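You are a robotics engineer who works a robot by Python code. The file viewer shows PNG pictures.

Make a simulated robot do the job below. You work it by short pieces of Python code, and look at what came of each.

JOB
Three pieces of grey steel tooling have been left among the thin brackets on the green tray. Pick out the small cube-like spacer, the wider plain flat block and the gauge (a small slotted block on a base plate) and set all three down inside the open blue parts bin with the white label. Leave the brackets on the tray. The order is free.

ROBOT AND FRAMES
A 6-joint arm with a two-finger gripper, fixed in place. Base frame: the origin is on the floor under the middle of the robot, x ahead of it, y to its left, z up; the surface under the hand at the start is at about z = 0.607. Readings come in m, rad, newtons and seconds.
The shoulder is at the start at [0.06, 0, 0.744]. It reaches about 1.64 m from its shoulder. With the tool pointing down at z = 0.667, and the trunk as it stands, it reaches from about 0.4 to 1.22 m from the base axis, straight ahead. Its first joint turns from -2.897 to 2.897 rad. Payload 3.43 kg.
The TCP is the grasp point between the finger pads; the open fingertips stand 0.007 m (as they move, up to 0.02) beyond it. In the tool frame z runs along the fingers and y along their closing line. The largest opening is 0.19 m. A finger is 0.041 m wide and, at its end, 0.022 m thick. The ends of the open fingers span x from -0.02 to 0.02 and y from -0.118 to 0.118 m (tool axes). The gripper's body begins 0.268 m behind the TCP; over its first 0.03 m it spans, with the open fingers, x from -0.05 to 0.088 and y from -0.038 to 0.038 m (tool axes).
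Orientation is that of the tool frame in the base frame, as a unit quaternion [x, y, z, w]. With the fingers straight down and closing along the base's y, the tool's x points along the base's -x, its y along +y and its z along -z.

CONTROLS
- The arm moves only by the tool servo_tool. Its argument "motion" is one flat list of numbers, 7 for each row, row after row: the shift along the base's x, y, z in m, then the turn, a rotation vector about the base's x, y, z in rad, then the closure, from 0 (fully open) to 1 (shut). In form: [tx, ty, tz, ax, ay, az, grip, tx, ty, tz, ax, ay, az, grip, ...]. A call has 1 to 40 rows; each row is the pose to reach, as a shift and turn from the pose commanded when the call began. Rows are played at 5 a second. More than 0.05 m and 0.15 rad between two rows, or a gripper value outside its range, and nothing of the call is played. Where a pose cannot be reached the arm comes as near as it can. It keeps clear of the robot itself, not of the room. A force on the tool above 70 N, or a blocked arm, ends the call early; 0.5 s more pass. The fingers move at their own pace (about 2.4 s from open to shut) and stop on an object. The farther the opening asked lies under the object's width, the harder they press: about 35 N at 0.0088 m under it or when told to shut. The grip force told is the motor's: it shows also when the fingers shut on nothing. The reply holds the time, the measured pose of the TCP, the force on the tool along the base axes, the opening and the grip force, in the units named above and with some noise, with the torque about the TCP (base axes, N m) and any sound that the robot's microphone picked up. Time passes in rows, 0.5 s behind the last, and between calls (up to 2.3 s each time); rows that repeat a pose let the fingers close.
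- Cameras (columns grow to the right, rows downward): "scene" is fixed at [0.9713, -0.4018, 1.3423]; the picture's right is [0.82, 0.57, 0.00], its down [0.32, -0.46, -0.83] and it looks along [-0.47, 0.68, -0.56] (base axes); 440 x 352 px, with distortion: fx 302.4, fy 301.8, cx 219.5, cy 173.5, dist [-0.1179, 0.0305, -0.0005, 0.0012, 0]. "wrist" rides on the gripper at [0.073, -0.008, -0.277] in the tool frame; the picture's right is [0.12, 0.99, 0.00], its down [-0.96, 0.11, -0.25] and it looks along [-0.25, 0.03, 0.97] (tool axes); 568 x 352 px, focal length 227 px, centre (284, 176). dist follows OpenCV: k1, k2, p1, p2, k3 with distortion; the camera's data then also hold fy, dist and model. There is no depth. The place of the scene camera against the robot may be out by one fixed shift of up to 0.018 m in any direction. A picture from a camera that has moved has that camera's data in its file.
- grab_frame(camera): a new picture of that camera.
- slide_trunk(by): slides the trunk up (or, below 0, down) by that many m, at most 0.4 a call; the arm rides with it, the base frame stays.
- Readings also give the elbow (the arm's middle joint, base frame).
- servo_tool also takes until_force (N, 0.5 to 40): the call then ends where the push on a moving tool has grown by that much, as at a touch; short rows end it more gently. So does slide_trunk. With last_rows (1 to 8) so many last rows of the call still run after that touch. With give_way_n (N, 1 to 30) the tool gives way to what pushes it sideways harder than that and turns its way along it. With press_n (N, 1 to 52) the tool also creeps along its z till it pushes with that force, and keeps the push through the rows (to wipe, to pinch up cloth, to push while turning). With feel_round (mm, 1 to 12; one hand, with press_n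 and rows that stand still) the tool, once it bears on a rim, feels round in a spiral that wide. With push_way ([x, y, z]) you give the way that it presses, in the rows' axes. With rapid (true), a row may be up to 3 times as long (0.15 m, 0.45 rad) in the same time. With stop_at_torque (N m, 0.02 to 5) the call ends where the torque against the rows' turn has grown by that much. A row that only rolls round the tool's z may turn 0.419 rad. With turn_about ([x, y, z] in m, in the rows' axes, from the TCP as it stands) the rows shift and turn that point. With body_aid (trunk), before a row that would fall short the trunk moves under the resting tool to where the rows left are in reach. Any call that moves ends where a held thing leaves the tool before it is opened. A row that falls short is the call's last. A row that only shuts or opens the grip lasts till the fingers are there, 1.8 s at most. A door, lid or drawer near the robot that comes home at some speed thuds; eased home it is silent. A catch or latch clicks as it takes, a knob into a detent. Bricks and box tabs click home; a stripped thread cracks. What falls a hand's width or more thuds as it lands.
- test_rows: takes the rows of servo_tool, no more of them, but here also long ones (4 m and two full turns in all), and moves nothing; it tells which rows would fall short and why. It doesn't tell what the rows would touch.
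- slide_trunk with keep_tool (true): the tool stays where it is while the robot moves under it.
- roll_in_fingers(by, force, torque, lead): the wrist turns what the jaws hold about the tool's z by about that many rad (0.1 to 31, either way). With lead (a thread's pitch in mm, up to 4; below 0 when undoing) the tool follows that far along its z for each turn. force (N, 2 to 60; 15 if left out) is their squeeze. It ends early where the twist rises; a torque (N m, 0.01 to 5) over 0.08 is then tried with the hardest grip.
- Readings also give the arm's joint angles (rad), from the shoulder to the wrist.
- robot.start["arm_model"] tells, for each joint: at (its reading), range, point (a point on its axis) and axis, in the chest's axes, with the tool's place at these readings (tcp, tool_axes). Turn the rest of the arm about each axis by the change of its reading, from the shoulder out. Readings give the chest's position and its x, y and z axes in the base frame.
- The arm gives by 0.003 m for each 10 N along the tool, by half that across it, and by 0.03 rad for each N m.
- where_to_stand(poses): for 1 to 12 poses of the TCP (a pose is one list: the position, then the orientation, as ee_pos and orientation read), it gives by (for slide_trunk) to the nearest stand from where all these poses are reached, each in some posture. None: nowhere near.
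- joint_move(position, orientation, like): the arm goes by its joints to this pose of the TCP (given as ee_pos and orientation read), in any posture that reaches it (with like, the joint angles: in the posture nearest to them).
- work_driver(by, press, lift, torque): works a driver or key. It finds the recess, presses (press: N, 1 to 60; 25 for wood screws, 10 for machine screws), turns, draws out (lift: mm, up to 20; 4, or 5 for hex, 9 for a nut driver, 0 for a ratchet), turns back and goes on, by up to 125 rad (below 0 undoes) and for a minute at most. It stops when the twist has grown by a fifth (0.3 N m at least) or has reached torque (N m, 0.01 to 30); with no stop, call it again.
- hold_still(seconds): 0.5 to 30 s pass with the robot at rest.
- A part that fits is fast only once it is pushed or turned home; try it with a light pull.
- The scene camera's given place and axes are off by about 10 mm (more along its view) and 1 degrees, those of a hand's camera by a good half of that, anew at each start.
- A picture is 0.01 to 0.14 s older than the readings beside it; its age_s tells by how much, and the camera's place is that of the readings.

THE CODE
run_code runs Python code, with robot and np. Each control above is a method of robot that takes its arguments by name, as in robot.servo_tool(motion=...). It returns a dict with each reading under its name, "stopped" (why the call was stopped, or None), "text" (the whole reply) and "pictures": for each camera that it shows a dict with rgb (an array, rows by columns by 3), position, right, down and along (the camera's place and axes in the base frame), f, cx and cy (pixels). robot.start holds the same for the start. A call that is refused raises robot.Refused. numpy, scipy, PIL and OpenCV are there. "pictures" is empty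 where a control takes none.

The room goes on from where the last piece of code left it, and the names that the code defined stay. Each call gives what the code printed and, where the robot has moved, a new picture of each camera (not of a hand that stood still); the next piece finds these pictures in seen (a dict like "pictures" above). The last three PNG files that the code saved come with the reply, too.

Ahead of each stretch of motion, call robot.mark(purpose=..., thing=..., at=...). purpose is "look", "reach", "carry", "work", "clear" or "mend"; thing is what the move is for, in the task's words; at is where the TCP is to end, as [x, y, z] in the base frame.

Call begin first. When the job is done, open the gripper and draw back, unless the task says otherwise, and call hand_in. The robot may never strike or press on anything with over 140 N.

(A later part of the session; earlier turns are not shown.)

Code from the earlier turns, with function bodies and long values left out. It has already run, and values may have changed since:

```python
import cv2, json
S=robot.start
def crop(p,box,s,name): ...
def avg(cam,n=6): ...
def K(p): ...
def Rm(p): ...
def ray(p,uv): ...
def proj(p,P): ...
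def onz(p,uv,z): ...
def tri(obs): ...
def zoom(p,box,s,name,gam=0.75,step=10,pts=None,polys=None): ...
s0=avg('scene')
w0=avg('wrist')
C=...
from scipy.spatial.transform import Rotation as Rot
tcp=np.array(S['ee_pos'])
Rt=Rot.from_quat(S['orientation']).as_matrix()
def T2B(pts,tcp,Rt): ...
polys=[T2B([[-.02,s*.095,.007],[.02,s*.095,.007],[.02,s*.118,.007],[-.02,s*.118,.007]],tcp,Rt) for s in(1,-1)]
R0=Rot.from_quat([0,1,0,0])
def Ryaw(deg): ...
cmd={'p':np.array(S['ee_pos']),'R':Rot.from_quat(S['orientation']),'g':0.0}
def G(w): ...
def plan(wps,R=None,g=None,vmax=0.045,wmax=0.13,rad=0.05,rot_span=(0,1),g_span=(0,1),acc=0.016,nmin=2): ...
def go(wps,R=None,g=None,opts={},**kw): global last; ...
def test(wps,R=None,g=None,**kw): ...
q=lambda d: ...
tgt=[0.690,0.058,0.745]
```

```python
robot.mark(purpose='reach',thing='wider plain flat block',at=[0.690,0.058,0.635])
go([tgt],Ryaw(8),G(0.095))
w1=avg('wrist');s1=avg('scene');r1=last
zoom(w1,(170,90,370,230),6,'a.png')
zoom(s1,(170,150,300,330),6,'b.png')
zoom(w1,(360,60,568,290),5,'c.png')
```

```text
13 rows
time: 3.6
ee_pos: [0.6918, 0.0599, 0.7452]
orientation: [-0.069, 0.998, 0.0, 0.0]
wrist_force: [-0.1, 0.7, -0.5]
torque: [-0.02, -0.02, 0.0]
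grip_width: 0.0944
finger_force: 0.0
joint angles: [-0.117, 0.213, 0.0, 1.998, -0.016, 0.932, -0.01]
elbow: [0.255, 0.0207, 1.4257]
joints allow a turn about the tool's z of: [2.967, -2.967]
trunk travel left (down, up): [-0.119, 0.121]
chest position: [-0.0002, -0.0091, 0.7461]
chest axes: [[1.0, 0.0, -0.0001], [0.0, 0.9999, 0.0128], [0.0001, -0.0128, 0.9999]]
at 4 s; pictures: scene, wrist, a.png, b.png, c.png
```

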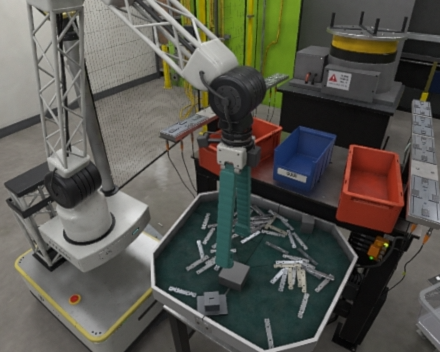

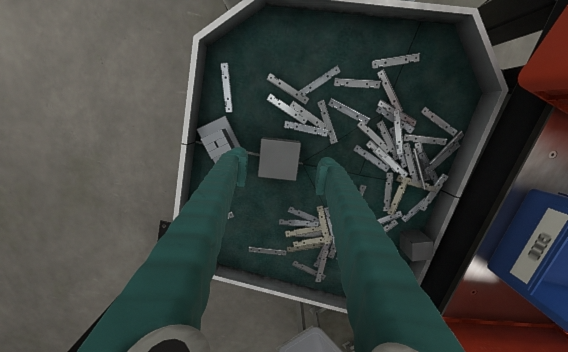

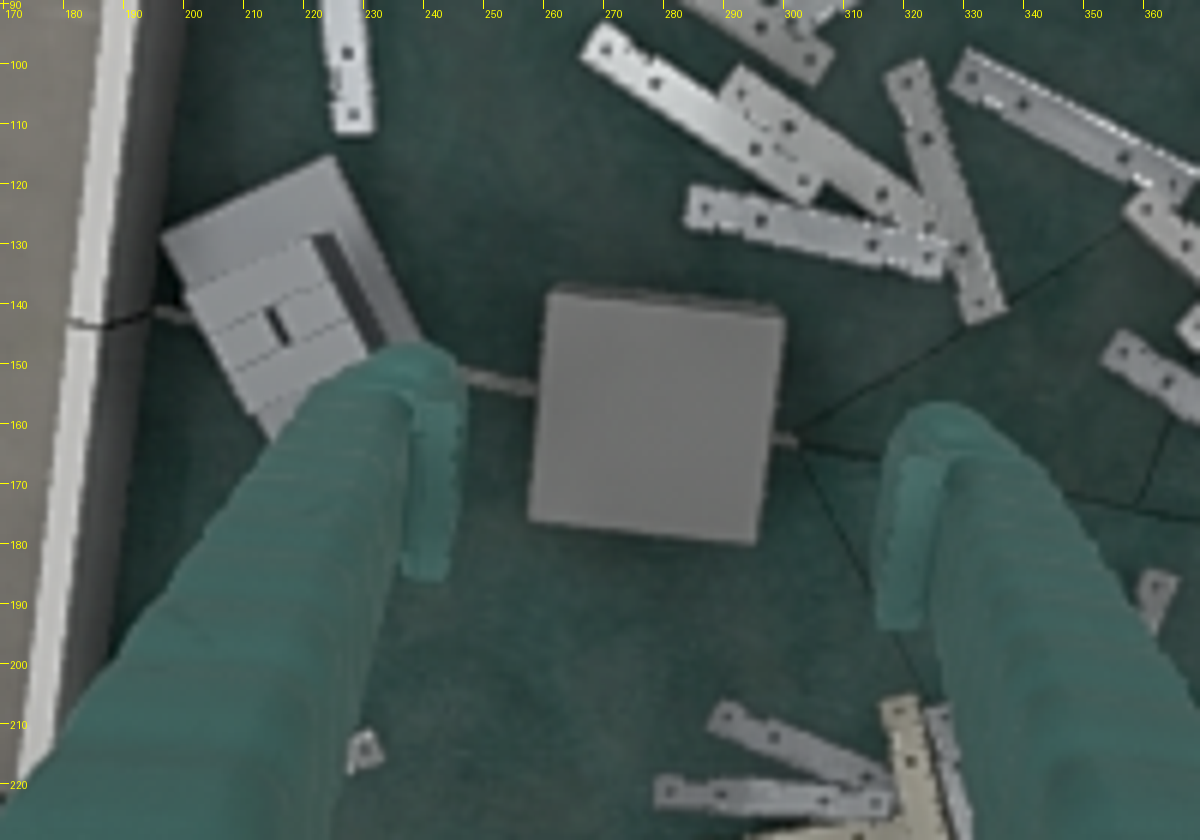

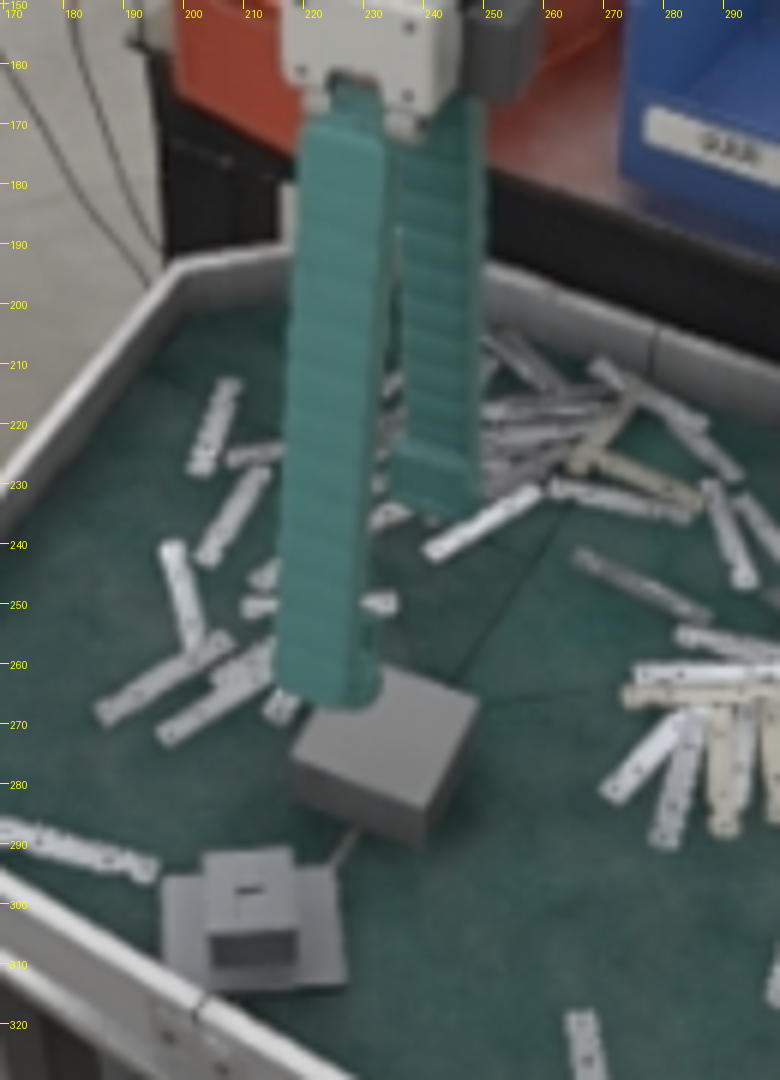

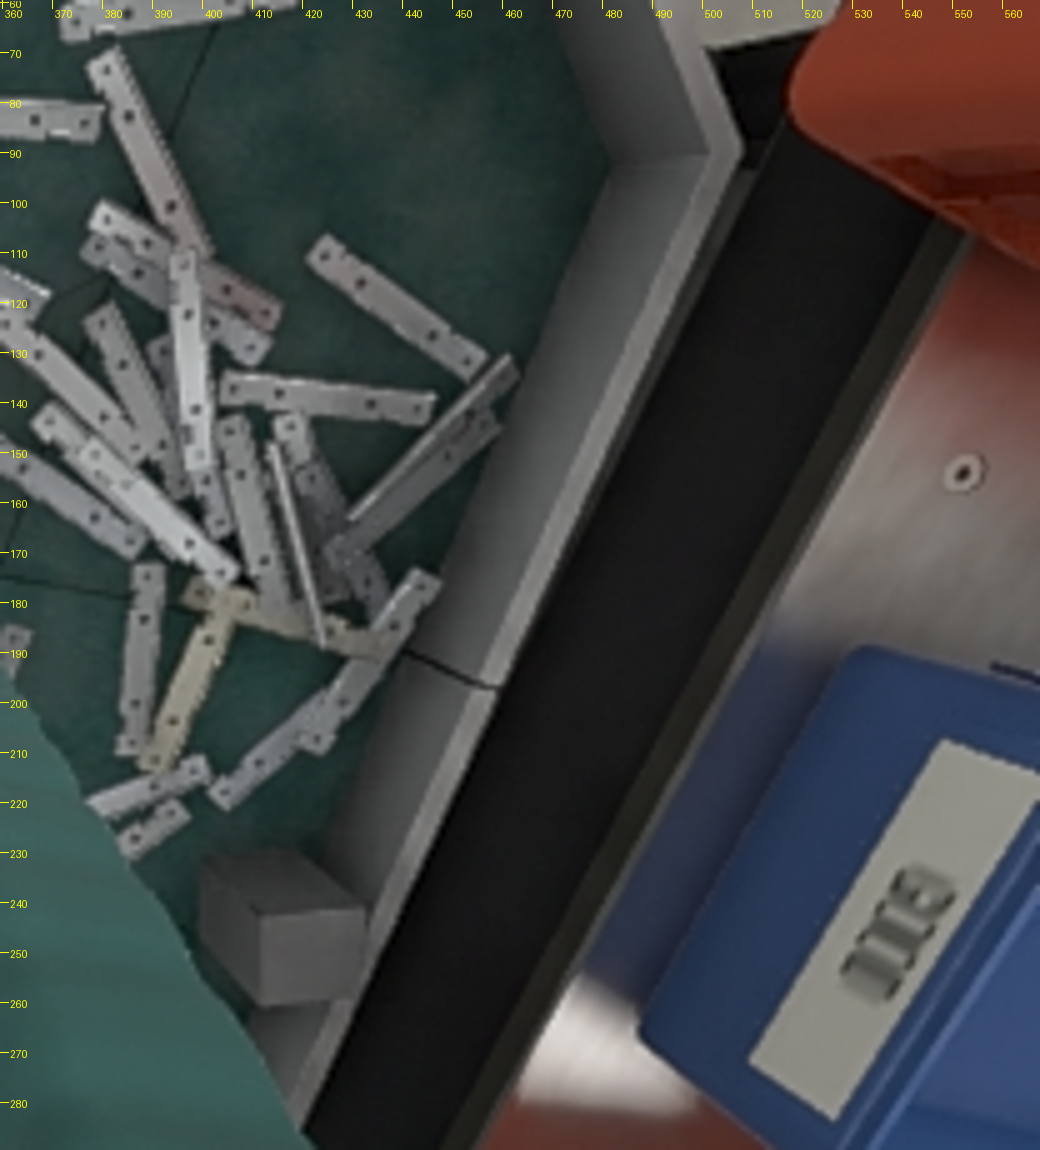

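```python
from scipy.optimize import least_squares
V={'s0':s0,'w0':w0,'w1':w1}
OB={k:{'s0':a,'w0':b} for k,(a,b) in C.items()}
for k,uv in {'blk1':(300.2,142.5),'blk2':(295.2,180.2),'blk3':(257.3,175.9),'blk4':(260.6,138.2),
 'gt1':(221,128.7),'gt4':(199.6,138.5),'gt3':(210.7,158.6),'gslot':(215.6,143.8),'gb1':(224.7,115.1),
 'sp_-x-y':(411.6,242.3),'sp_+x-y':(411.3,260.8),'label_tl':(569,213.8),'label_tr':(526.5,283.7),'rim_seam_far':(457,196.8),'rim_seam_near':(183.7,143.3)}.items(): OB[k]['w1']=uv
del OB['label_tl']['w1']
OB['sp_-x+y']={'w0':(294.2,158.7),'w1':(432.3,240.8)}
OB['gb4']={'w0':(150.8,112.8),'w1':(196,128.8)}
OB['screw2']={'w0':(324,96),'w1':(552.2,154.2)}
# automatic points on the tray plane
def ortho(p,z,x0=0.42,x1=0.98,y0=-0.14,y1=0.42,res=0.001):
    xs=np.arange(x0,x1,res);ys=np.arange(y0,y1,res)
    X,Y=np.meshgrid(xs,ys,indexing='ij')
    c=(np.c_[X.ravel(),Y.ravel(),np.full(X.size,z)]-p['position'])@Rm(p).T
    x,y=c[:,0]/c[:,2],c[:,1]/c[:,2]
    if 'dist' in p:
        k1,k2,p1,p2,k3=p['dist'];r2=x*x+y*y;f=1+k1*r2+k2*r2*r2
        x,y=x*f+2*p1*x*y+p2*(r2+2*x*x),y*f+p1*(r2+2*y*y)+2*p2*x*y
    u=(x*p['f']+p['cx']).reshape(X.shape).astype(np.float32);v=(y*p.get('fy',p['f'])+p['cy']).reshape(X.shape).astype(np.float32)
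    return cv2.remap(p['rgb'],u,v,cv2.INTER_CUBIC)
def automatch(ref,others,tag,z=0.61,thr=0.88):
    O={n:cv2.GaussianBlur(cv2.cvtColor(ortho(V[n],z),cv2.COLOR_RGB2GRAY).astype(np.float32),(0,0),1.5) for n in [ref]+others}
    pts=cv2.goodFeaturesToTrack(O[ref],120,0.02,18,blockSize=11)[:,0].astype(int);cnt=0
    for j,i in pts:
        if np.hypot(i*.001+.42-.69,j*.001-.14-.14)>0.225: continue
        h=13;s=22;T=O[ref][i-h:i+h+1,j-h:j+h+1]
        ob={ref:tuple(proj(V[ref],[.42+i*.001,-.14+j*.001,z])[0])}
        for n in others:
            M=cv2.matchTemplate(O[n][i-h-s:i+h+s+1,j-h-s:j+h+s+1],T,cv2.TM_CCOEFF_NORMED)
            a,b=np.unravel_index(M.argmax(),M.shape)
            if M.max()<thr or min(a,b)==0 or max(a,b)==2*s: continue
            da=.5*(M[a-1,b]-M[a+1,b])/(M[a-1,b]-2*M[a,b]+M[a+1,b]);db=.5*(M[a,b-1]-M[a,b+1])/(M[a,b-1]-2*M[a,b]+M[a,b+1])
            ob[n]=tuple(proj(V[n],[.42+(i+a+da-s)*.001,-.14+(j+b+db-s)*.001,z])[0])
        if len(ob)>=min(3,len(others)+1): OB[f'{tag}{cnt}']=ob;cnt+=1
    print(cnt,'auto')
automatch('w1',['w0','s0'],'a_')
def corr(p,d):
    R=Rm(p);p2=dict(p);p2['position']=np.array(p['position'])+R.T@d[:3]
    R2=Rot.from_rotvec(d[3:6]).as_matrix()@R
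    p2['right'],p2['down'],p2['along']=R2;return p2
def BA(extra=None,show=True):
    global VC,PX,dw,ds
    keys=list(OB);X0=np.array([tri([(V[n],uv) for n,uv in OB[k].items()])[0] for k in keys])
    idx={n:[i for i,k in enumerate(keys) if n in OB[k]] for n in V}
    uv={n:np.array([OB[keys[i]][n] for i in idx[n]]) for n in V}
    wn=[n for n in V if n[0]=='w'];o=12+6*len(wn)
    def cams(x): return {n:(corr(V[n],x[6:12]) if n[0]=='s' else corr(V[n],x[:6]+x[12+6*wn.index(n):18+6*wn.index(n)])) for n in V}
    def f(x):
        X=x[o:].reshape(-1,3);cs=cams(x)
        r=[x[:3]/.004,x[3:6]/.008,x[6:9]/.012,x[9:12]/.015,x[12:o]/np.tile([.0004]*3+[.001]*3,len(wn))]
        for n in V:
            if idx[n]:
                e=(proj(cs[n],X[idx[n]])-uv[n]).ravel()/.4
                r.append(np.sign(e)*np.sqrt(4*np.log1p(e*e/4)))
        if extra: r.append(extra(x,cs,dict(zip(keys,X))))
        return np.concatenate(r)
    sol=least_squares(f,np.r_[np.zeros(o),X0.ravel()],x_scale=0.003,max_nfev=40)
    x=sol.x;dw,ds=x[:6],x[6:12];VC=cams(x);PX=dict(zip(keys,x[o:].reshape(-1,3)))
    sd=np.sqrt(np.diag(np.linalg.pinv(sol.jac.T@sol.jac)))
    print('dw',dw,sd[:6]);print('ds',ds,sd[6:12])
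    if show:
        for k in keys:
            if k[1]!='_': print(k,PX[k],[round(float(np.linalg.norm(proj(VC[n],PX[k])[0]-u)),1) for n,u in OB[k].items()])
    A=np.array([PX[k] for k in keys if k[1]=='_']);print('auto z',np.percentile(A[:,2],[10,25,50,75,90]))
BA()
```

```text
21 auto
dw [ 0.001   0.0006  0.0002  0.004  -0.0007  0.0041] [0.0038 0.0038 0.0038 0.0046 0.0029 0.0053]
ds [-0.005   0.0036 -0.0067  0.0128  0.0043 -0.0168] [0.0057 0.0067 0.0043 0.0063 0.0067 0.0037]
blk1 [0.6531 0.0797 0.6279] [0.3, 0.3, 0.3]
blk2 [0.7213 0.09   0.6259] [0.3, 0.4, 0.4]
blk3 [0.731  0.0215 0.6272] [0.3, 0.2, 0.3]
blk4 [0.6635 0.0118 0.6286] [0.2, 0.4, 0.3]
gt1 [ 0.6648 -0.0561  0.6345] [0.5, 0.8, 0.1]
gt2 [ 0.6951 -0.0317  0.6354] [0.1, 0.1]
gt3 [ 0.7197 -0.0635  0.6341] [0.1, 0.4, 0.2]
gt4 [ 0.6901 -0.0877  0.6351] [0.1, 0.0, 0.1]
gslot [ 0.6919 -0.0599  0.6347] [0.0, 0.1, 0.1]
gb1 [ 0.6429 -0.0616  0.6045] [0.1, 0.2, 0.2]
gb2 [ 0.7036 -0.0122  0.6032] [0.3, 0.4]
gb3 [ 0.7414 -0.0581  0.6033] [0.1, 0.2]
sp_-x-y [0.7803 0.3366 0.6335] [0.1, 0.2, 0.2]
sp_+x-y [0.8173 0.3511 0.6348] [0.1, 0.2, 0.1]
bin_fl_top [0.6225 0.4176 0.8258] [0.1, 0.0]
bin_fr_top [0.7662 0.4208 0.8223] [1.0, 0.4]
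bin_bl_top [0.6194 0.6509 0.8188] [0.3, 0.1]
bin_br_top [0.7654 0.6534 0.819 ] [0.0, 0.0]
bin_floor_bl [0.6266 0.6456 0.6962] [0.1, 0.1]
label_tl [0.6414 0.4147 0.7618] [0.1, 0.0]
label_tr [0.746  0.4169 0.7596] [1.0, 0.4, 0.2]
screw [0.8141 0.4253 0.6984] [0.2, 0.1]
rim_seam_far [0.6747 0.3882 0.6244] [0.6, 0.0, 0.2]
rim_seam_near [ 0.7055 -0.1133  0.6329] [0.0, 0.0, 0.0]
rim_corner [0.8748 0.3955 0.6261] [0.1, 0.1]
sp_-x+y [0.7661 0.3722 0.6352] [0.1, 0.0]
gb4 [ 0.6795 -0.106   0.6074] [0.1, 0.1]
screw2 [0.5694 0.4266 0.6985] [0.3, 0.1]
auto z [0.5892 0.5931 0.5956 0.5968 0.5989]
at 4 s; pictures: none, as the robot has not moved
```

```python
for i in range(4):
    r=robot.grab_frame(camera='wrist');p=r['pictures']['wrist'];print({k:v for k,v in r.items() if k!='pictures'},p['position'],p['along'])
def toolpose(p):
    # nominal mount from the start
    pw=S['pictures']['wrist'];Rct=Rt.T@Rm(pw).T;tct=Rt.T@(pw['position']-tcp)
    R=Rm(p).T@Rct.T;return p['position']-R@tct,R
t1,R1=toolpose(w1);print(t1,R1)
def fpol(w,zt,t,R): return [T2B([[-.0205,s*w/2,zt],[.0205,s*w/2,zt],[.0205,s*(w/2+.022),zt],[-.0205,s*(w/2+.022),zt]],t,R) for s in(1,-1)]
zoom(w1,(220,135,350,205),9,'a.png',polys=[proj(w1,q_) for q_ in fpol(.0944,.017,t1,R1)],pts=proj(w1,t1))
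zoom(s1,(200,210,265,280),12,'b.png',polys=[proj(VC['s0'],q_) for q_ in fpol(.0944,.017,t1,R1)])
zoom(s0,(260,55,325,120),12,'c.png',polys=[proj(VC['s0'],q_) for q_ in fpol(.19,.007,tcp,Rt)])
```

```text
{'stopped': None, 'text': 'taken', 'taken': ''} [0.6195 0.0405 1.0224] [ 0.2376  0.0619 -0.9694]
{'stopped': None, 'text': 'taken', 'taken': ''} [0.6195 0.0405 1.0224] [ 0.2376  0.0619 -0.9694]
{'stopped': None, 'text': 'taken', 'taken': ''} [0.6195 0.0405 1.0224] [ 0.2376  0.0619 -0.9694]
{'stopped': None, 'text': 'taken', 'taken': ''} [0.6195 0.0405 1.0224] [ 0.2376  0.0619 -0.9694]
[0.6895 0.0579 0.7445] [[-0.9902 -0.1397 -0.0026]
 [-0.1395  0.9903 -0.0013]
 [ 0.0026 -0.0011 -1.    ]]
at 4 s; pictures: a.png, b.png, c.png
```

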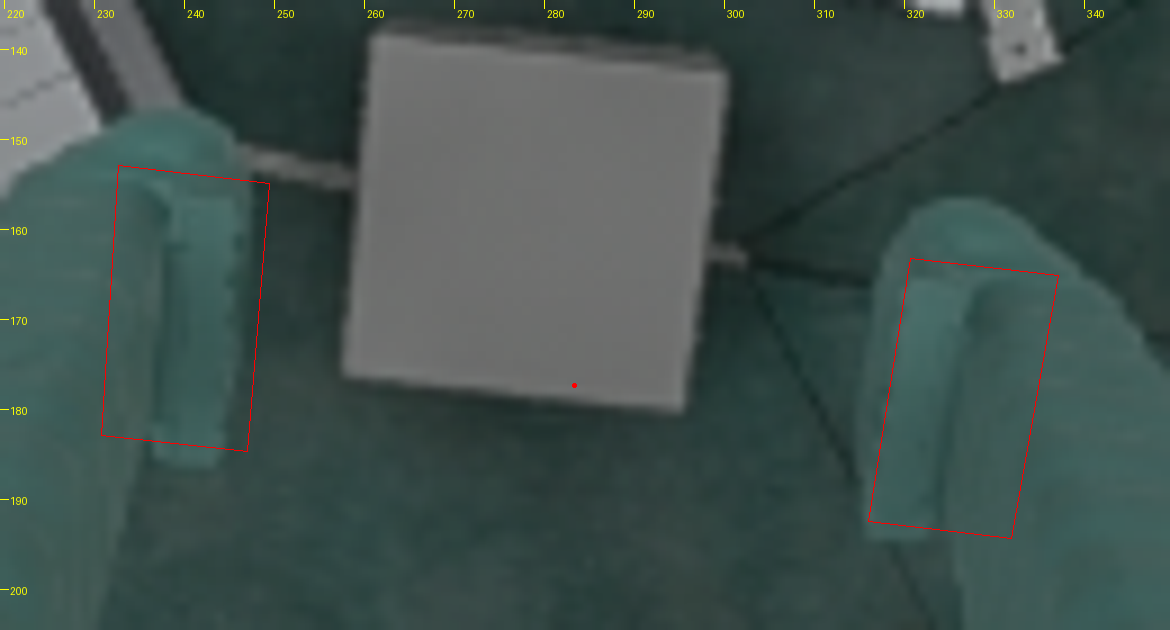

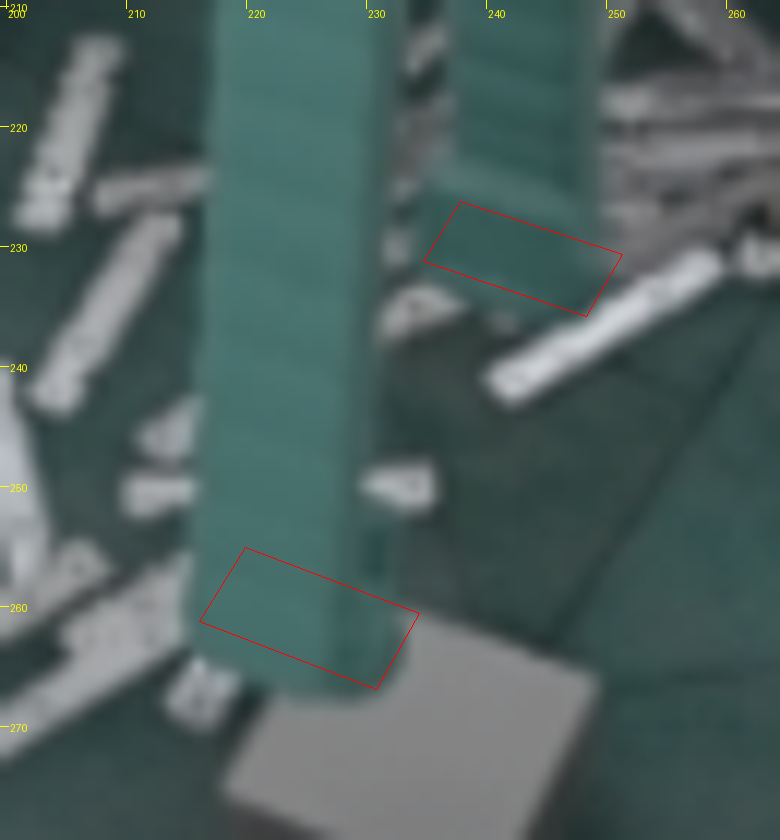

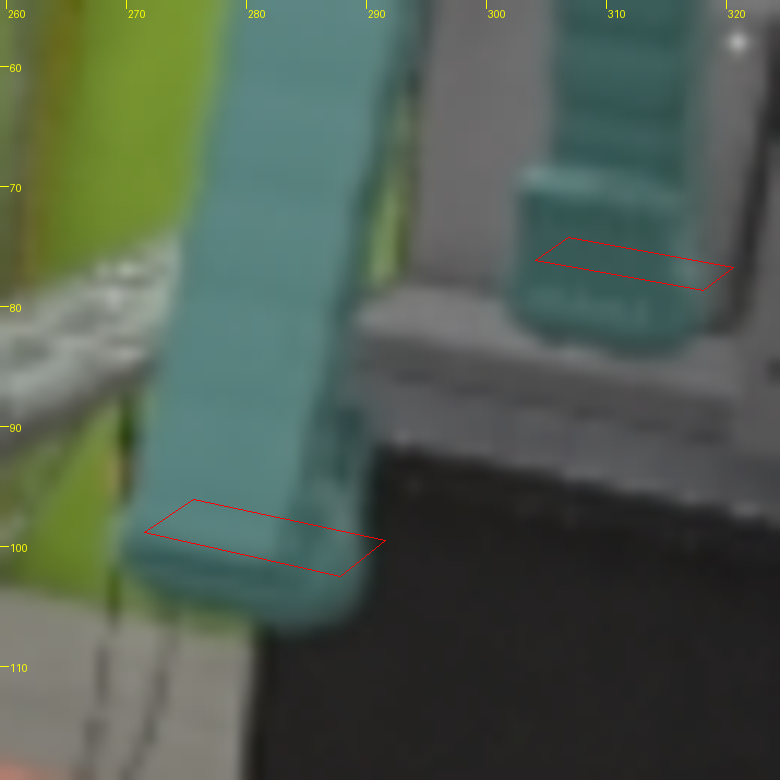

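```python
t0,R0t=toolpose(w0)
LM=[] # view, 3D point, uv, sigma
for s_ in (1,-1):
    P=T2B([0,s_*.106,.007],t0,R0t);LM.append(('s0',P,proj(s0,P)[0]+[-.6,-1.0],.8))
    P=T2B([0,s_*.058,.017],t1,R1);LM.append(('s0',P,proj(VC['s0'],P)[0]+[-1.3,1.8],.8))
LM.append(('w1',T2B([0,-.0472,-.021],t1,R1),np.array([240.8,171.4]),1.0))
LM.append(('w1',T2B([0,.0472,-.021],t1,R1),np.array([321.5,180.2]),1.0))
for l in LM: print(l[0],proj(V[l[0]],l[1])[0],l[2])
def extra(x,cs,X):
    r=[]
    for n,P,uv,sg in LM[:4]: r+=list((proj(cs[n],P)[0]-uv)/sg)
    e=[proj(cs[n],P)[0]-uv for n,P,uv,sg in LM[4:6]]
    r+=list((e[0]+e[1])/2/np.array([.4,.8]))
    a=proj(cs['w1'],LM[5][1])[0]-proj(cs['w1'],LM[4][1])[0];b=LM[5][2]-LM[4][2]
    r.append((a[1]/a[0]-b[1]/b[0])/.01)
    for grp,sg in [(['rim_seam_far','rim_seam_near','rim_corner'],.002),(['screw','screw2'],.001),(['blk1','blk2','blk3','blk4'],.0005),(['gt1','gt2','gt3','gt4','gslot'],.0005),(['gb1','gb2','gb3','gb4'],.0005),(['sp_-x-y','sp_+x-y','sp_-x+y'],.0005),(['bin_fl_top','bin_fr_top','bin_bl_top','bin_br_top'],.002),([k for k in X if k[1]=='_'],.003)]:
        z=np.array([X[k][2] for k in grp]);r+=list((z-z.mean())/sg)
    return np.array(r)
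BA(extra)
for l in LM: print(l[0],proj(VC[l[0]],l[1])[0],l[2])
```

```text
s0 [311.3149  82.665 ] [310.7149  81.665 ]
s0 [239.1403 237.1111] [241.7405 232.8377]
s0 [279.7894 105.1199] [279.1894 104.1199]
s0 [220.5868 267.2185] [224.0383 262.6896]
w1 [243.2145 177.2988] [240.8 171.4]
w1 [322.9663 186.3591] [321.5 180.2]
dw [ 0.0014  0.005  -0.0094  0.0074 -0.003   0.0004] [0.001  0.0013 0.0016 0.0032 0.0024 0.0037]
ds [-0.0051  0.0028 -0.0173  0.0044  0.001  -0.0133] [0.0038 0.004  0.0022 0.0046 0.0047 0.0024]
blk1 [0.6562 0.0825 0.6356] [0.3, 0.2, 0.3]
blk2 [0.7246 0.0924 0.6354] [0.2, 0.4, 0.3]
blk3 [0.7344 0.0236 0.6355] [0.2, 0.2, 0.3]
blk4 [0.6665 0.0141 0.6356] [0.3, 0.3, 0.3]
gt1 [ 0.6677 -0.0543  0.6418] [0.5, 0.7, 0.1]
gt2 [ 0.6979 -0.0298  0.6419] [0.2, 0.2]
gt3 [ 0.723  -0.0619  0.6418] [0.1, 0.3, 0.2]
gt4 [ 0.6931 -0.0863  0.6419] [0.2, 0.1, 0.1]
gslot [ 0.695  -0.0583  0.6418] [0.1, 0.1, 0.1]
gb1 [ 0.6456 -0.0597  0.6111] [0.2, 0.2, 0.2]
gb2 [ 0.7069 -0.0101  0.611 ] [0.3, 0.4]
gb3 [ 0.7447 -0.0563  0.611 ] [0.2, 0.3]
sp_-x-y [0.784  0.3386 0.646 ] [0.3, 0.1, 0.2]
sp_+x-y [0.8214 0.3539 0.6461] [0.2, 0.1, 0.0]
bin_fl_top [0.6259 0.42   0.8372] [0.3, 0.1]
bin_fr_top [0.7694 0.4224 0.8351] [0.8, 0.4]
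bin_bl_top [0.6239 0.6502 0.8356] [0.2, 0.1]
bin_br_top [0.7692 0.653  0.8352] [0.3, 0.2]
bin_floor_bl [0.6313 0.646  0.7127] [0.1, 0.1]
label_tl [0.645  0.417  0.7743] [0.0, 0.0]
label_tr [0.7498 0.4191 0.7716] [1.1, 0.5, 0.2]
screw [0.818  0.4277 0.7104] [0.1, 0.1]
rim_seam_far [0.6785 0.3903 0.6371] [0.6, 0.2, 0.4]
rim_seam_near [ 0.7085 -0.1122  0.6393] [0.1, 0.1, 0.1]
rim_corner [0.8789 0.398  0.6383] [0.2, 0.2]
sp_-x+y [0.7703 0.3753 0.6461] [0.2, 0.1]
gb4 [ 0.6828 -0.1058  0.6111] [0.3, 0.1]
screw2 [0.5732 0.4293 0.7103] [0.2, 0.1]
auto z [0.6016 0.6027 0.6035 0.6042 0.6048]
s0 [310.4426  80.9014] [310.7149  81.665 ]
s0 [241.6386 233.2211] [241.7405 232.8377]
s0 [279.9067 103.4386] [279.1894 104.1199]
s0 [224.0404 262.6436] [224.0383 262.6896]
w1 [242.5756 171.3229] [240.8 171.4]
w1 [319.643  180.1235] [321.5 180.2]
at 4 s; pictures: none, as the robot has not moved
```

```python
def go(wps,R=None,g=None,opts={},then_g=None,first_g=None,**kw):
    global last
    pre=None
    if first_g is not None:
        pre=np.array([[0,0,0,0,0,0,first_g]]*2);cmd['g']=first_g
    rows,new=plan(wps,R,g,**kw)
    if pre is not None: rows=np.r_[pre,rows]
    if then_g is not None:
        a=rows[-1].copy();b=a.copy();b[6]=then_g;rows=np.r_[rows,[a,b,b]];new['g']=then_g
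    last=robot.servo_tool(motion=[float(x) for x in rows.ravel()],**opts)
    print(len(rows),'rows');print(last['text'])
    cmd.update(new)
    if last['stopped']:
        print('STOPPED',last['stopped']); cmd['p']=np.array(last['ee_pos'])
    return last
gp=[0.6954,0.0532,0.629]
robot.mark(purpose='reach',thing='wider plain flat block',at=gp)
go([[0.6954,0.0532,0.69],gp],Ryaw(8.1),G(0.087),then_g=1.0,vmax=0.03,acc=0.01)
w2=avg('wrist');s2=avg('scene');r2=last
zoom(w2,(170,90,370,230),6,'a.png')
zoom(s2,(185,230,275,330),10,'b.png')
```

```text
10 rows
time: 7.2
ee_pos: [0.6954, 0.0561, 0.6307]
orientation: [-0.071, 0.998, -0.001, -0.001]
wrist_force: [-0.2, -1.3, 0.6]
mean force: [0.1, 0.19, 2.25]
torque: [-0.37, -0.3, -0.08]
grip_width: 0.0701
finger_force: 33.7
joint angles: [-0.108, 0.325, 0.0, 2.107, -0.021, 0.716, -0.016]
elbow: [0.3284, 0.03, 1.3977]
joints allow a turn about the tool's z of: [2.967, -2.967]
trunk travel left (down, up): [-0.119, 0.121]
chest position: [-0.0003, -0.0091, 0.7461]
chest axes: [[1.0, -0.0001, -0.0001], [0.0001, 0.9999, 0.0127], [0.0001, -0.0127, 0.9999]]
at 7 s; pictures: scene, wrist, a.png, b.png
```

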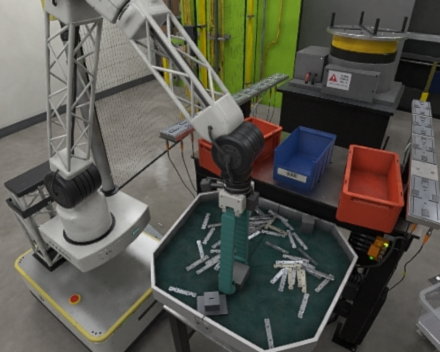

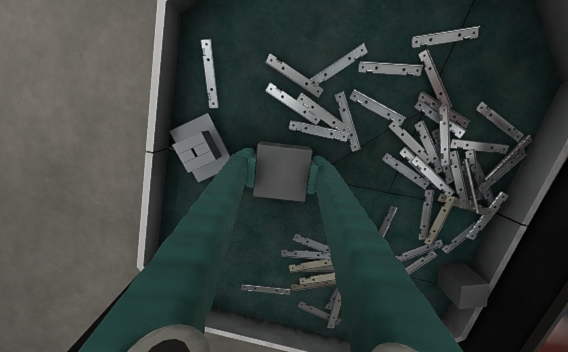

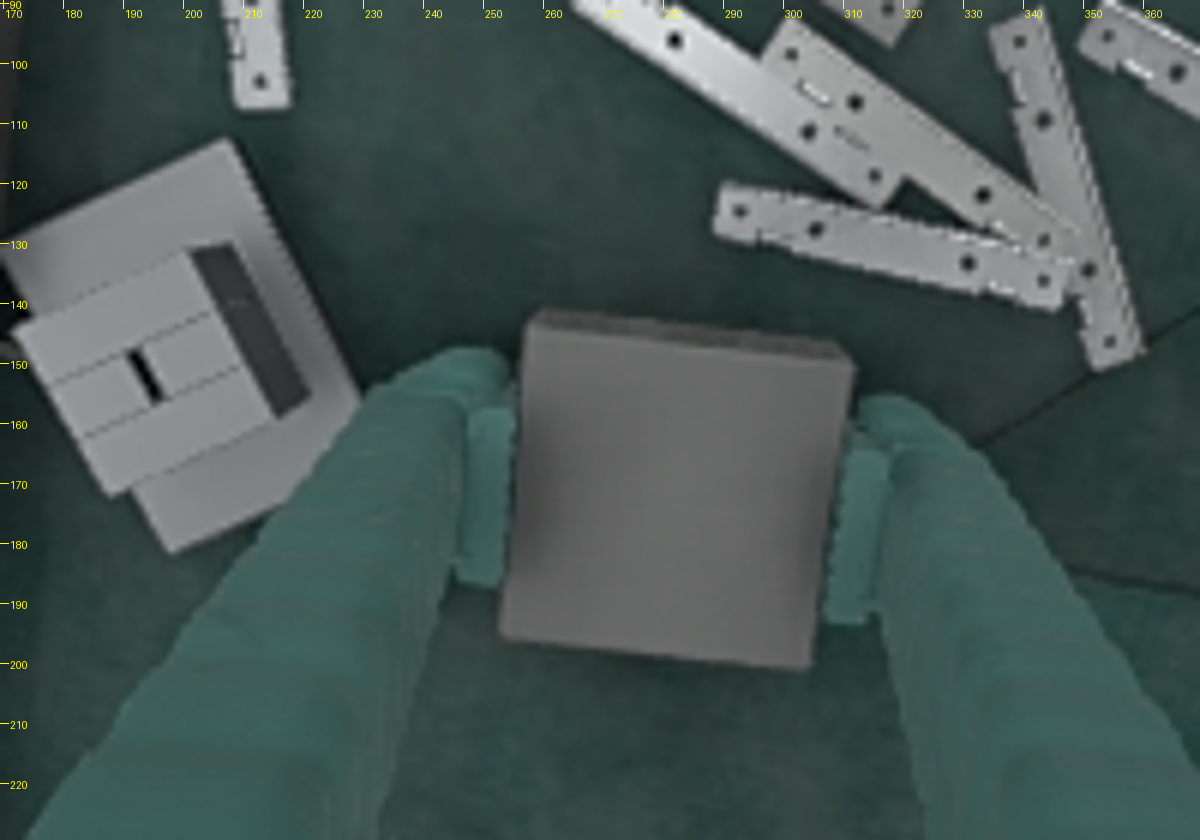

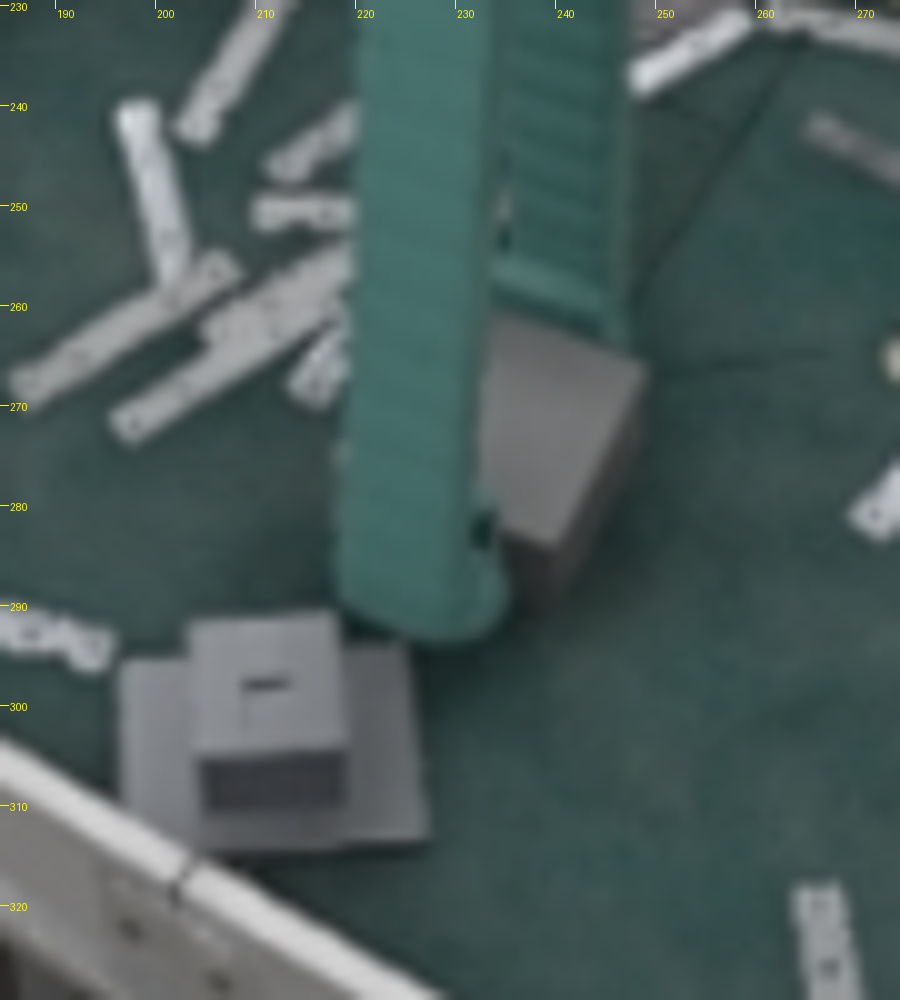

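```python
robot.mark(purpose='carry',thing='wider plain flat block',at=[0.697,0.525,0.740])
go([[0.6954,0.0532,0.74],[0.697,0.34,0.90],[0.697,0.525,0.885]],Ryaw(0.5),vmax=0.042,acc=0.012,rad=0.09,rot_span=(0.1,0.95))
w3=avg('wrist');s3=avg('scene');r3=last
zoom(w3,(170,70,410,240),5,'a.png')
zoom(s3,(255,90,355,200),9,'b.png')
```

```text
18 rows
time: 11.3
ee_pos: [0.698, 0.5273, 0.8875]
orientation: [-0.004, 1.0, 0.001, -0.001]
wrist_force: [-0.3, 0.5, -13.8]
torque: [0.0, 0.04, 0.0]
grip_width: 0.0701
finger_force: 33.5
joint angles: [-0.705, 0.414, 0.0, 1.401, -0.009, 1.332, 0.702]
elbow: [0.3092, 0.2088, 1.3717]
joints allow a turn about the tool's z of: [2.269, -3.665]
trunk travel left (down, up): [-0.119, 0.121]
chest position: [-0.0001, -0.0088, 0.7461]
chest axes: [[1.0, 0.0, -0.0004], [0.0, 0.9999, 0.0123], [0.0004, -0.0123, 0.9999]]
at 11 s; pictures: scene, wrist, a.png, b.png
```

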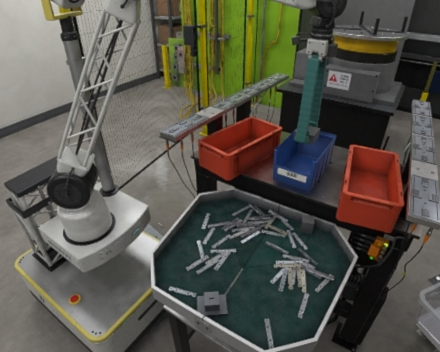

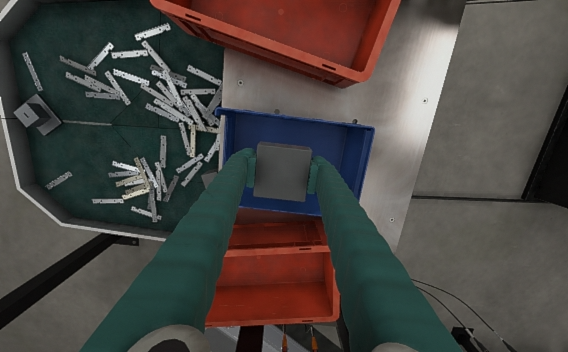

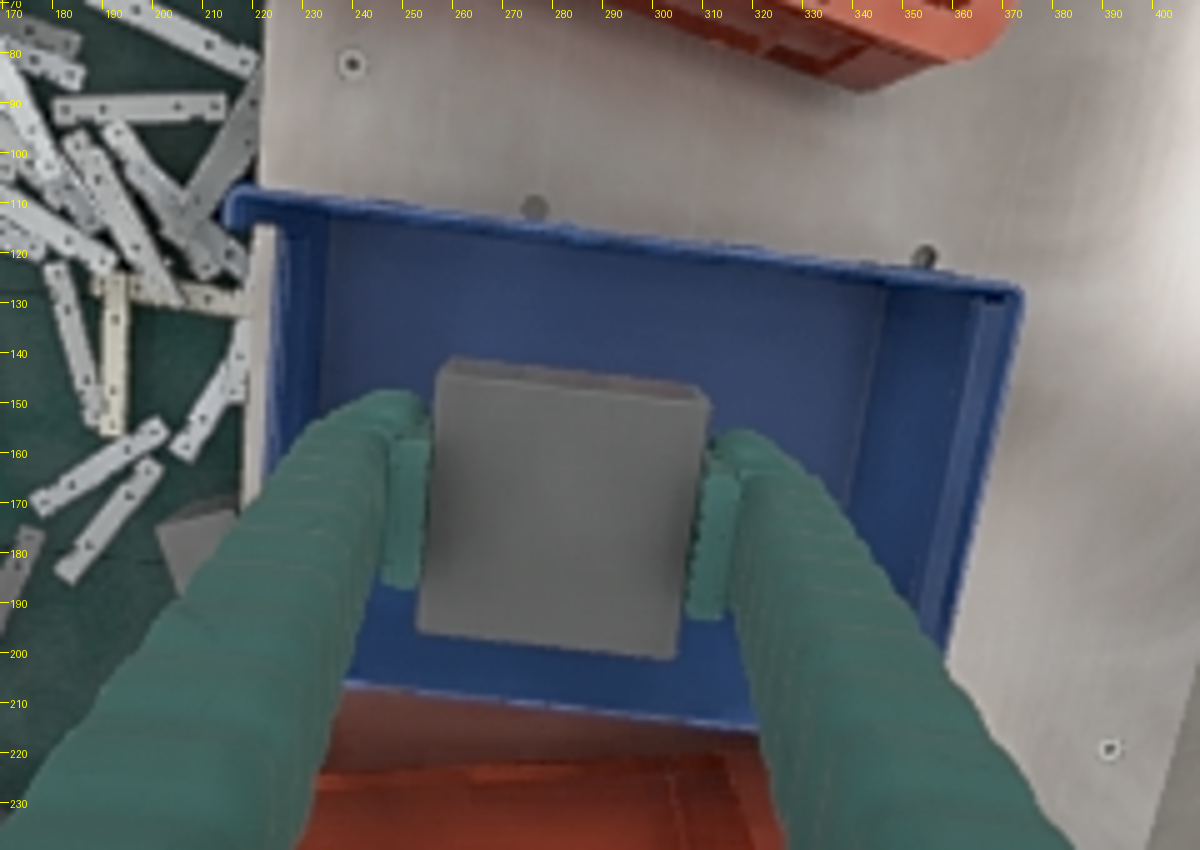

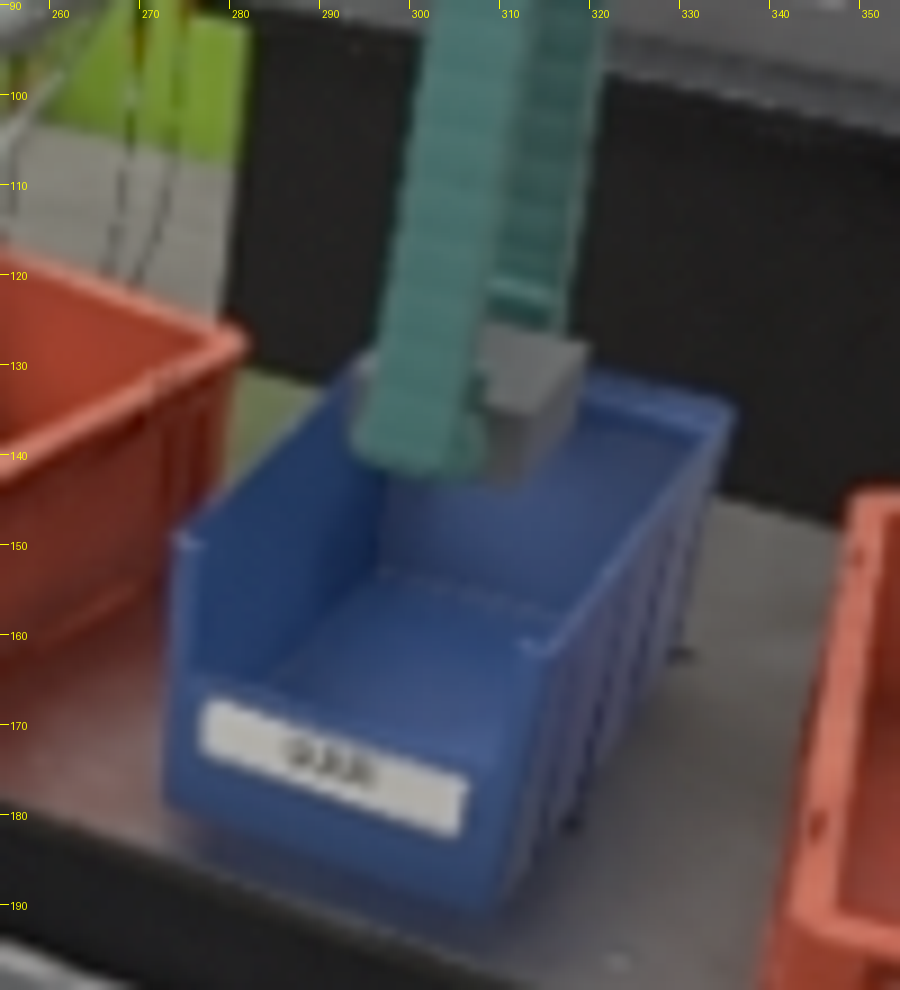

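```python
V['w2']=w2;V['w3']=w3
for k,uv in {'gt1':(200.4,131),'gt2':(215.5,159.2),'gt3':(187.6,172.3),'gt4':(171,144.4),'gslot':(193.7,152),'gb1':(207.3,112.2),'gb3':(197.8,181.8)}.items(): OB[k]['w2']=uv
for k,uv in {'screw2':(240,82.2),'bin_fl_top':(215.5,107),'bin_bl_top':(374.3,126.8),'bin_floor_bl':(347,125.3)}.items(): OB[k]['w3']=uv
OB['screw3']={'w0':(423.9,191.8),'w3':(391.5,219.2)}
for k in [k for k in OB if k[1]=='_']: del OB[k]
automatch('w1',['w0','s0','w2','w3'],'a_')
BA(extra)
p=VC['w3'];zf=PX['screw2'][2]+.003
print('tool',toolpose(w2)[0],toolpose(w3)[0])
for nm,uv,z in [('floor front',(235.5,114),zf),('floor front',(233.3,150),zf),('floor back',(346.5,128),zf),('floor back',(338.8,170),zf),('lip',(365,130),.835),('lip',(353,192),.835),('frontwall top in',(228,125),.78),('+x rim',(240,206.5),.835),('+x rim',(320,214.3),.835),('-x rim in',(240,111),.835),('-x rim in',(340,125.5),.835)]:
    print(nm,onz(p,uv,z))
t3,R3=toolpose(w3)
print([onz(p,uv,t3[2]+.0065)-t3 for uv in [(257,143.5),(311.5,149.5),(304.8,201.5),(252.5,195.7)]])
```

```text
77 auto
dw [-0.0001  0.0041 -0.0093  0.0101 -0.0063 -0.0018] [0.0007 0.0009 0.0015 0.0019 0.0013 0.0018]
ds [-0.0078  0.0013 -0.017   0.0068 -0.0024 -0.0096] [0.0027 0.0035 0.0017 0.0039 0.003  0.0019]
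blk1 [0.6569 0.0835 0.6339] [0.4, 0.3, 0.4]
blk2 [0.7255 0.0933 0.6338] [0.2, 0.5, 0.4]
blk3 [0.7351 0.0245 0.6338] [0.3, 0.2, 0.3]
blk4 [0.6671 0.015  0.6339] [0.3, 0.4, 0.4]
gt1 [ 0.6682 -0.0535  0.6395] [0.5, 0.8, 0.1, 0.0]
gt2 [ 0.6976 -0.0296  0.6395] [0.7, 0.3, 0.3]
gt3 [ 0.7231 -0.0608  0.6393] [0.2, 0.5, 0.5, 0.4]
gt4 [ 0.6934 -0.0854  0.6395] [0.2, 0.1, 0.3, 0.1]
gslot [ 0.6954 -0.0573  0.6395] [0.1, 0.1, 0.3, 0.1]
gb1 [ 0.6465 -0.059   0.6084] [0.4, 0.4, 0.1, 0.2]
gb2 [ 0.7074 -0.0088  0.6083] [0.4, 0.4]
gb3 [ 0.744  -0.0555  0.6082] [0.7, 0.2, 0.4]
sp_-x-y [0.7853 0.3398 0.6458] [0.3, 0.1, 0.1]
sp_+x-y [0.8229 0.3551 0.6459] [0.2, 0.0, 0.1]
bin_fl_top [0.6254 0.4217 0.8355] [0.4, 0.5, 0.3]
bin_fr_top [0.7701 0.4233 0.8348] [0.9, 0.4]
bin_bl_top [0.6237 0.6538 0.8338] [0.3, 0.6, 0.3]
bin_br_top [0.7701 0.6548 0.8348] [0.2, 0.1]
bin_floor_bl [0.631  0.6494 0.7102] [0.1, 0.5, 2.2]
label_tl [0.6456 0.4182 0.7735] [0.0, 0.0]
label_tr [0.7509 0.4199 0.772 ] [0.9, 0.6, 0.2]
screw [0.819  0.4289 0.7105] [0.1, 0.1]
rim_seam_far [0.6798 0.3921 0.6365] [0.5, 0.2, 0.3]
rim_seam_near [ 0.709  -0.1113  0.6375] [0.1, 0.2, 0.2]
rim_corner [0.8803 0.3997 0.6376] [0.2, 0.2]
sp_-x+y [0.7718 0.3767 0.6459] [0.3, 0.2]
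gb4 [ 0.6833 -0.1051  0.6083] [0.2, 0.1]
screw2 [0.5741 0.4306 0.7104] [0.3, 0.2, 0.2]
screw3 [0.815  0.7868 0.7124] [0.1, 0.1]
auto z [0.5993 0.6002 0.601  0.6023 0.6035]
tool [0.6948 0.0552 0.6274] [0.6956 0.5263 0.8864]
floor front [0.6332 0.4268 0.7134]
floor front [0.7043 0.4275 0.7134]
floor back [0.6322 0.6479 0.7134]
floor back [0.7188 0.6488 0.7134]
lip [0.6298 0.6411 0.835 ]
lip [0.7265 0.6431 0.835 ]
frontwall top in [0.6516 0.4287 0.78  ]
+x rim [0.7728 0.4682 0.835 ]
+x rim [0.7705 0.5977 0.835 ]
-x rim in [0.6262 0.4568 0.835 ]
-x rim in [0.6281 0.6033 0.835 ]
[array([-0.0337, -0.0354,  0.0065]), array([-0.0348,  0.0326,  0.0065]), array([0.0345, 0.0346, 0.0065]), array([ 0.0349, -0.0347,  0.0065])]
at 11 s; pictures: none, as the robot has not moved
```

```python
robot.mark(purpose='carry',thing='wider plain flat block',at=[0.698,0.533,0.742])
go([[0.698,0.533,0.83],[0.698,0.533,0.757]],vmax=0.035,acc=0.01)
if not last['stopped']:
    go([[0.698,0.533,0.730]],vmax=0.003,acc=0.01,opts=dict(until_force=6))
```

```text
7 rows
time: 13.2
ee_pos: [0.6986, 0.5348, 0.7579]
orientation: [-0.004, 1.0, 0.001, -0.001]
wrist_force: [0.5, -0.5, -12.6]
torque: [0.0, -0.03, -0.02]
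grip_width: 0.0701
finger_force: 33.8
joint angles: [-0.71, 0.469, 0.0, 1.571, -0.01, 1.108, 0.707]
elbow: [0.3344, 0.2344, 1.3582]
joints allow a turn about the tool's z of: [2.269, -3.665]
trunk travel left (down, up): [-0.119, 0.121]
chest position: [-0.0001, -0.0088, 0.7461]
chest axes: [[1.0, 0.0, -0.0004], [0.0, 0.9999, 0.0123], [0.0004, -0.0123, 0.9999]]
10 rows
time: 15.0
ee_pos: [0.6975, 0.5341, 0.7469]
orientation: [-0.004, 1.0, 0.0, -0.001]
wrist_force: [-0.4, -0.2, -13.0]
torque: [-0.07, 0.03, -0.01]
grip_width: 0.0701
finger_force: 32.8
joint angles: [-0.71, 0.475, 0.0, 1.583, -0.01, 1.093, 0.709]
elbow: [0.3357, 0.2393, 1.3514]
joints allow a turn about the tool's z of: [2.269, -3.665]
trunk travel left (down, up): [-0.119, 0.121]
chest position: [-0.0001, -0.0088, 0.7461]
chest axes: [[1.0, 0.0, -0.0004], [0.0, 0.9999, 0.0123], [0.0004, -0.0123, 0.9999]]
stopped in row 6: the force on the tool changed by as much as was asked; the commanded pose now lies on the row's line, as far along as the tool got
STOPPED stopped in row 6: the force on the tool changed by as much as was asked; the commanded pose now lies on the row's line, as far along as the tool got
at 15 s; pictures: scene, wrist
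```

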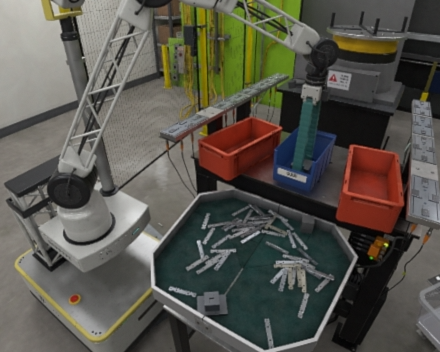

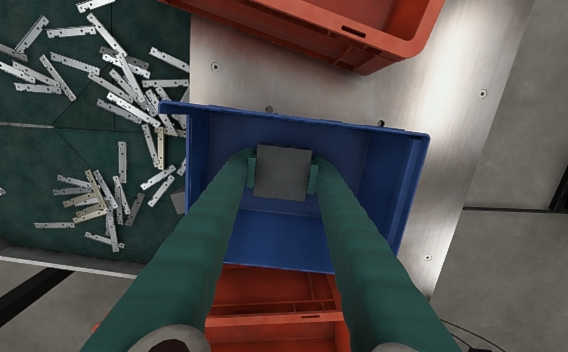

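```python
cmd['p']=np.array([0.698,0.533,0.746])
def release(dz,w,wps,nopen=3,**kw):
    global last
    g=G(w);p0=cmd['p'].copy()
    pre=[[0,0,dz,0,0,0,cmd['g']]]+[[0,0,dz,0,0,0,g]]*nopen
    cmd['p']=p0+[0,0,dz];cmd['g']=g
    rows,new=plan(wps,**kw);rows[:,2]+=dz
    rows=np.r_[pre,rows]
    last=robot.servo_tool(motion=[float(x) for x in rows.ravel()]);print(len(rows),'rows');print(last['text'])
    cmd.update(new)
    if last['stopped']: print('STOPPED');cmd['p']=np.array(last['ee_pos'])
robot.mark(purpose='clear',thing='wider plain flat block',at=[0.698,0.52,0.865])
release(-0.003,0.086,[[0.698,0.533,0.81],[0.698,0.52,0.865]],acc=0.012)
w4=avg('wrist');s4=avg('scene')
zoom(w4,(170,70,410,240),5,'a.png')
```

```text
11 rows
time: 18.2
ee_pos: [0.6974, 0.5234, 0.8671]
orientation: [-0.004, 1.0, 0.001, -0.001]
wrist_force: [-0.1, 0.8, -0.7]
torque: [-0.02, -0.02, -0.02]
grip_width: 0.0866
finger_force: 0.0
joint angles: [-0.7, 0.415, 0.0, 1.443, -0.009, 1.29, 0.696]
elbow: [0.312, 0.2126, 1.3712]
joints allow a turn about the tool's z of: [2.269, -3.665]
trunk travel left (down, up): [-0.119, 0.121]
chest position: [-0.0002, -0.0089, 0.7461]
chest axes: [[1.0, 0.0, -0.0001], [0.0, 0.9999, 0.0126], [0.0001, -0.0126, 0.9999]]
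at 18 s; pictures: scene, wrist, a.png
```

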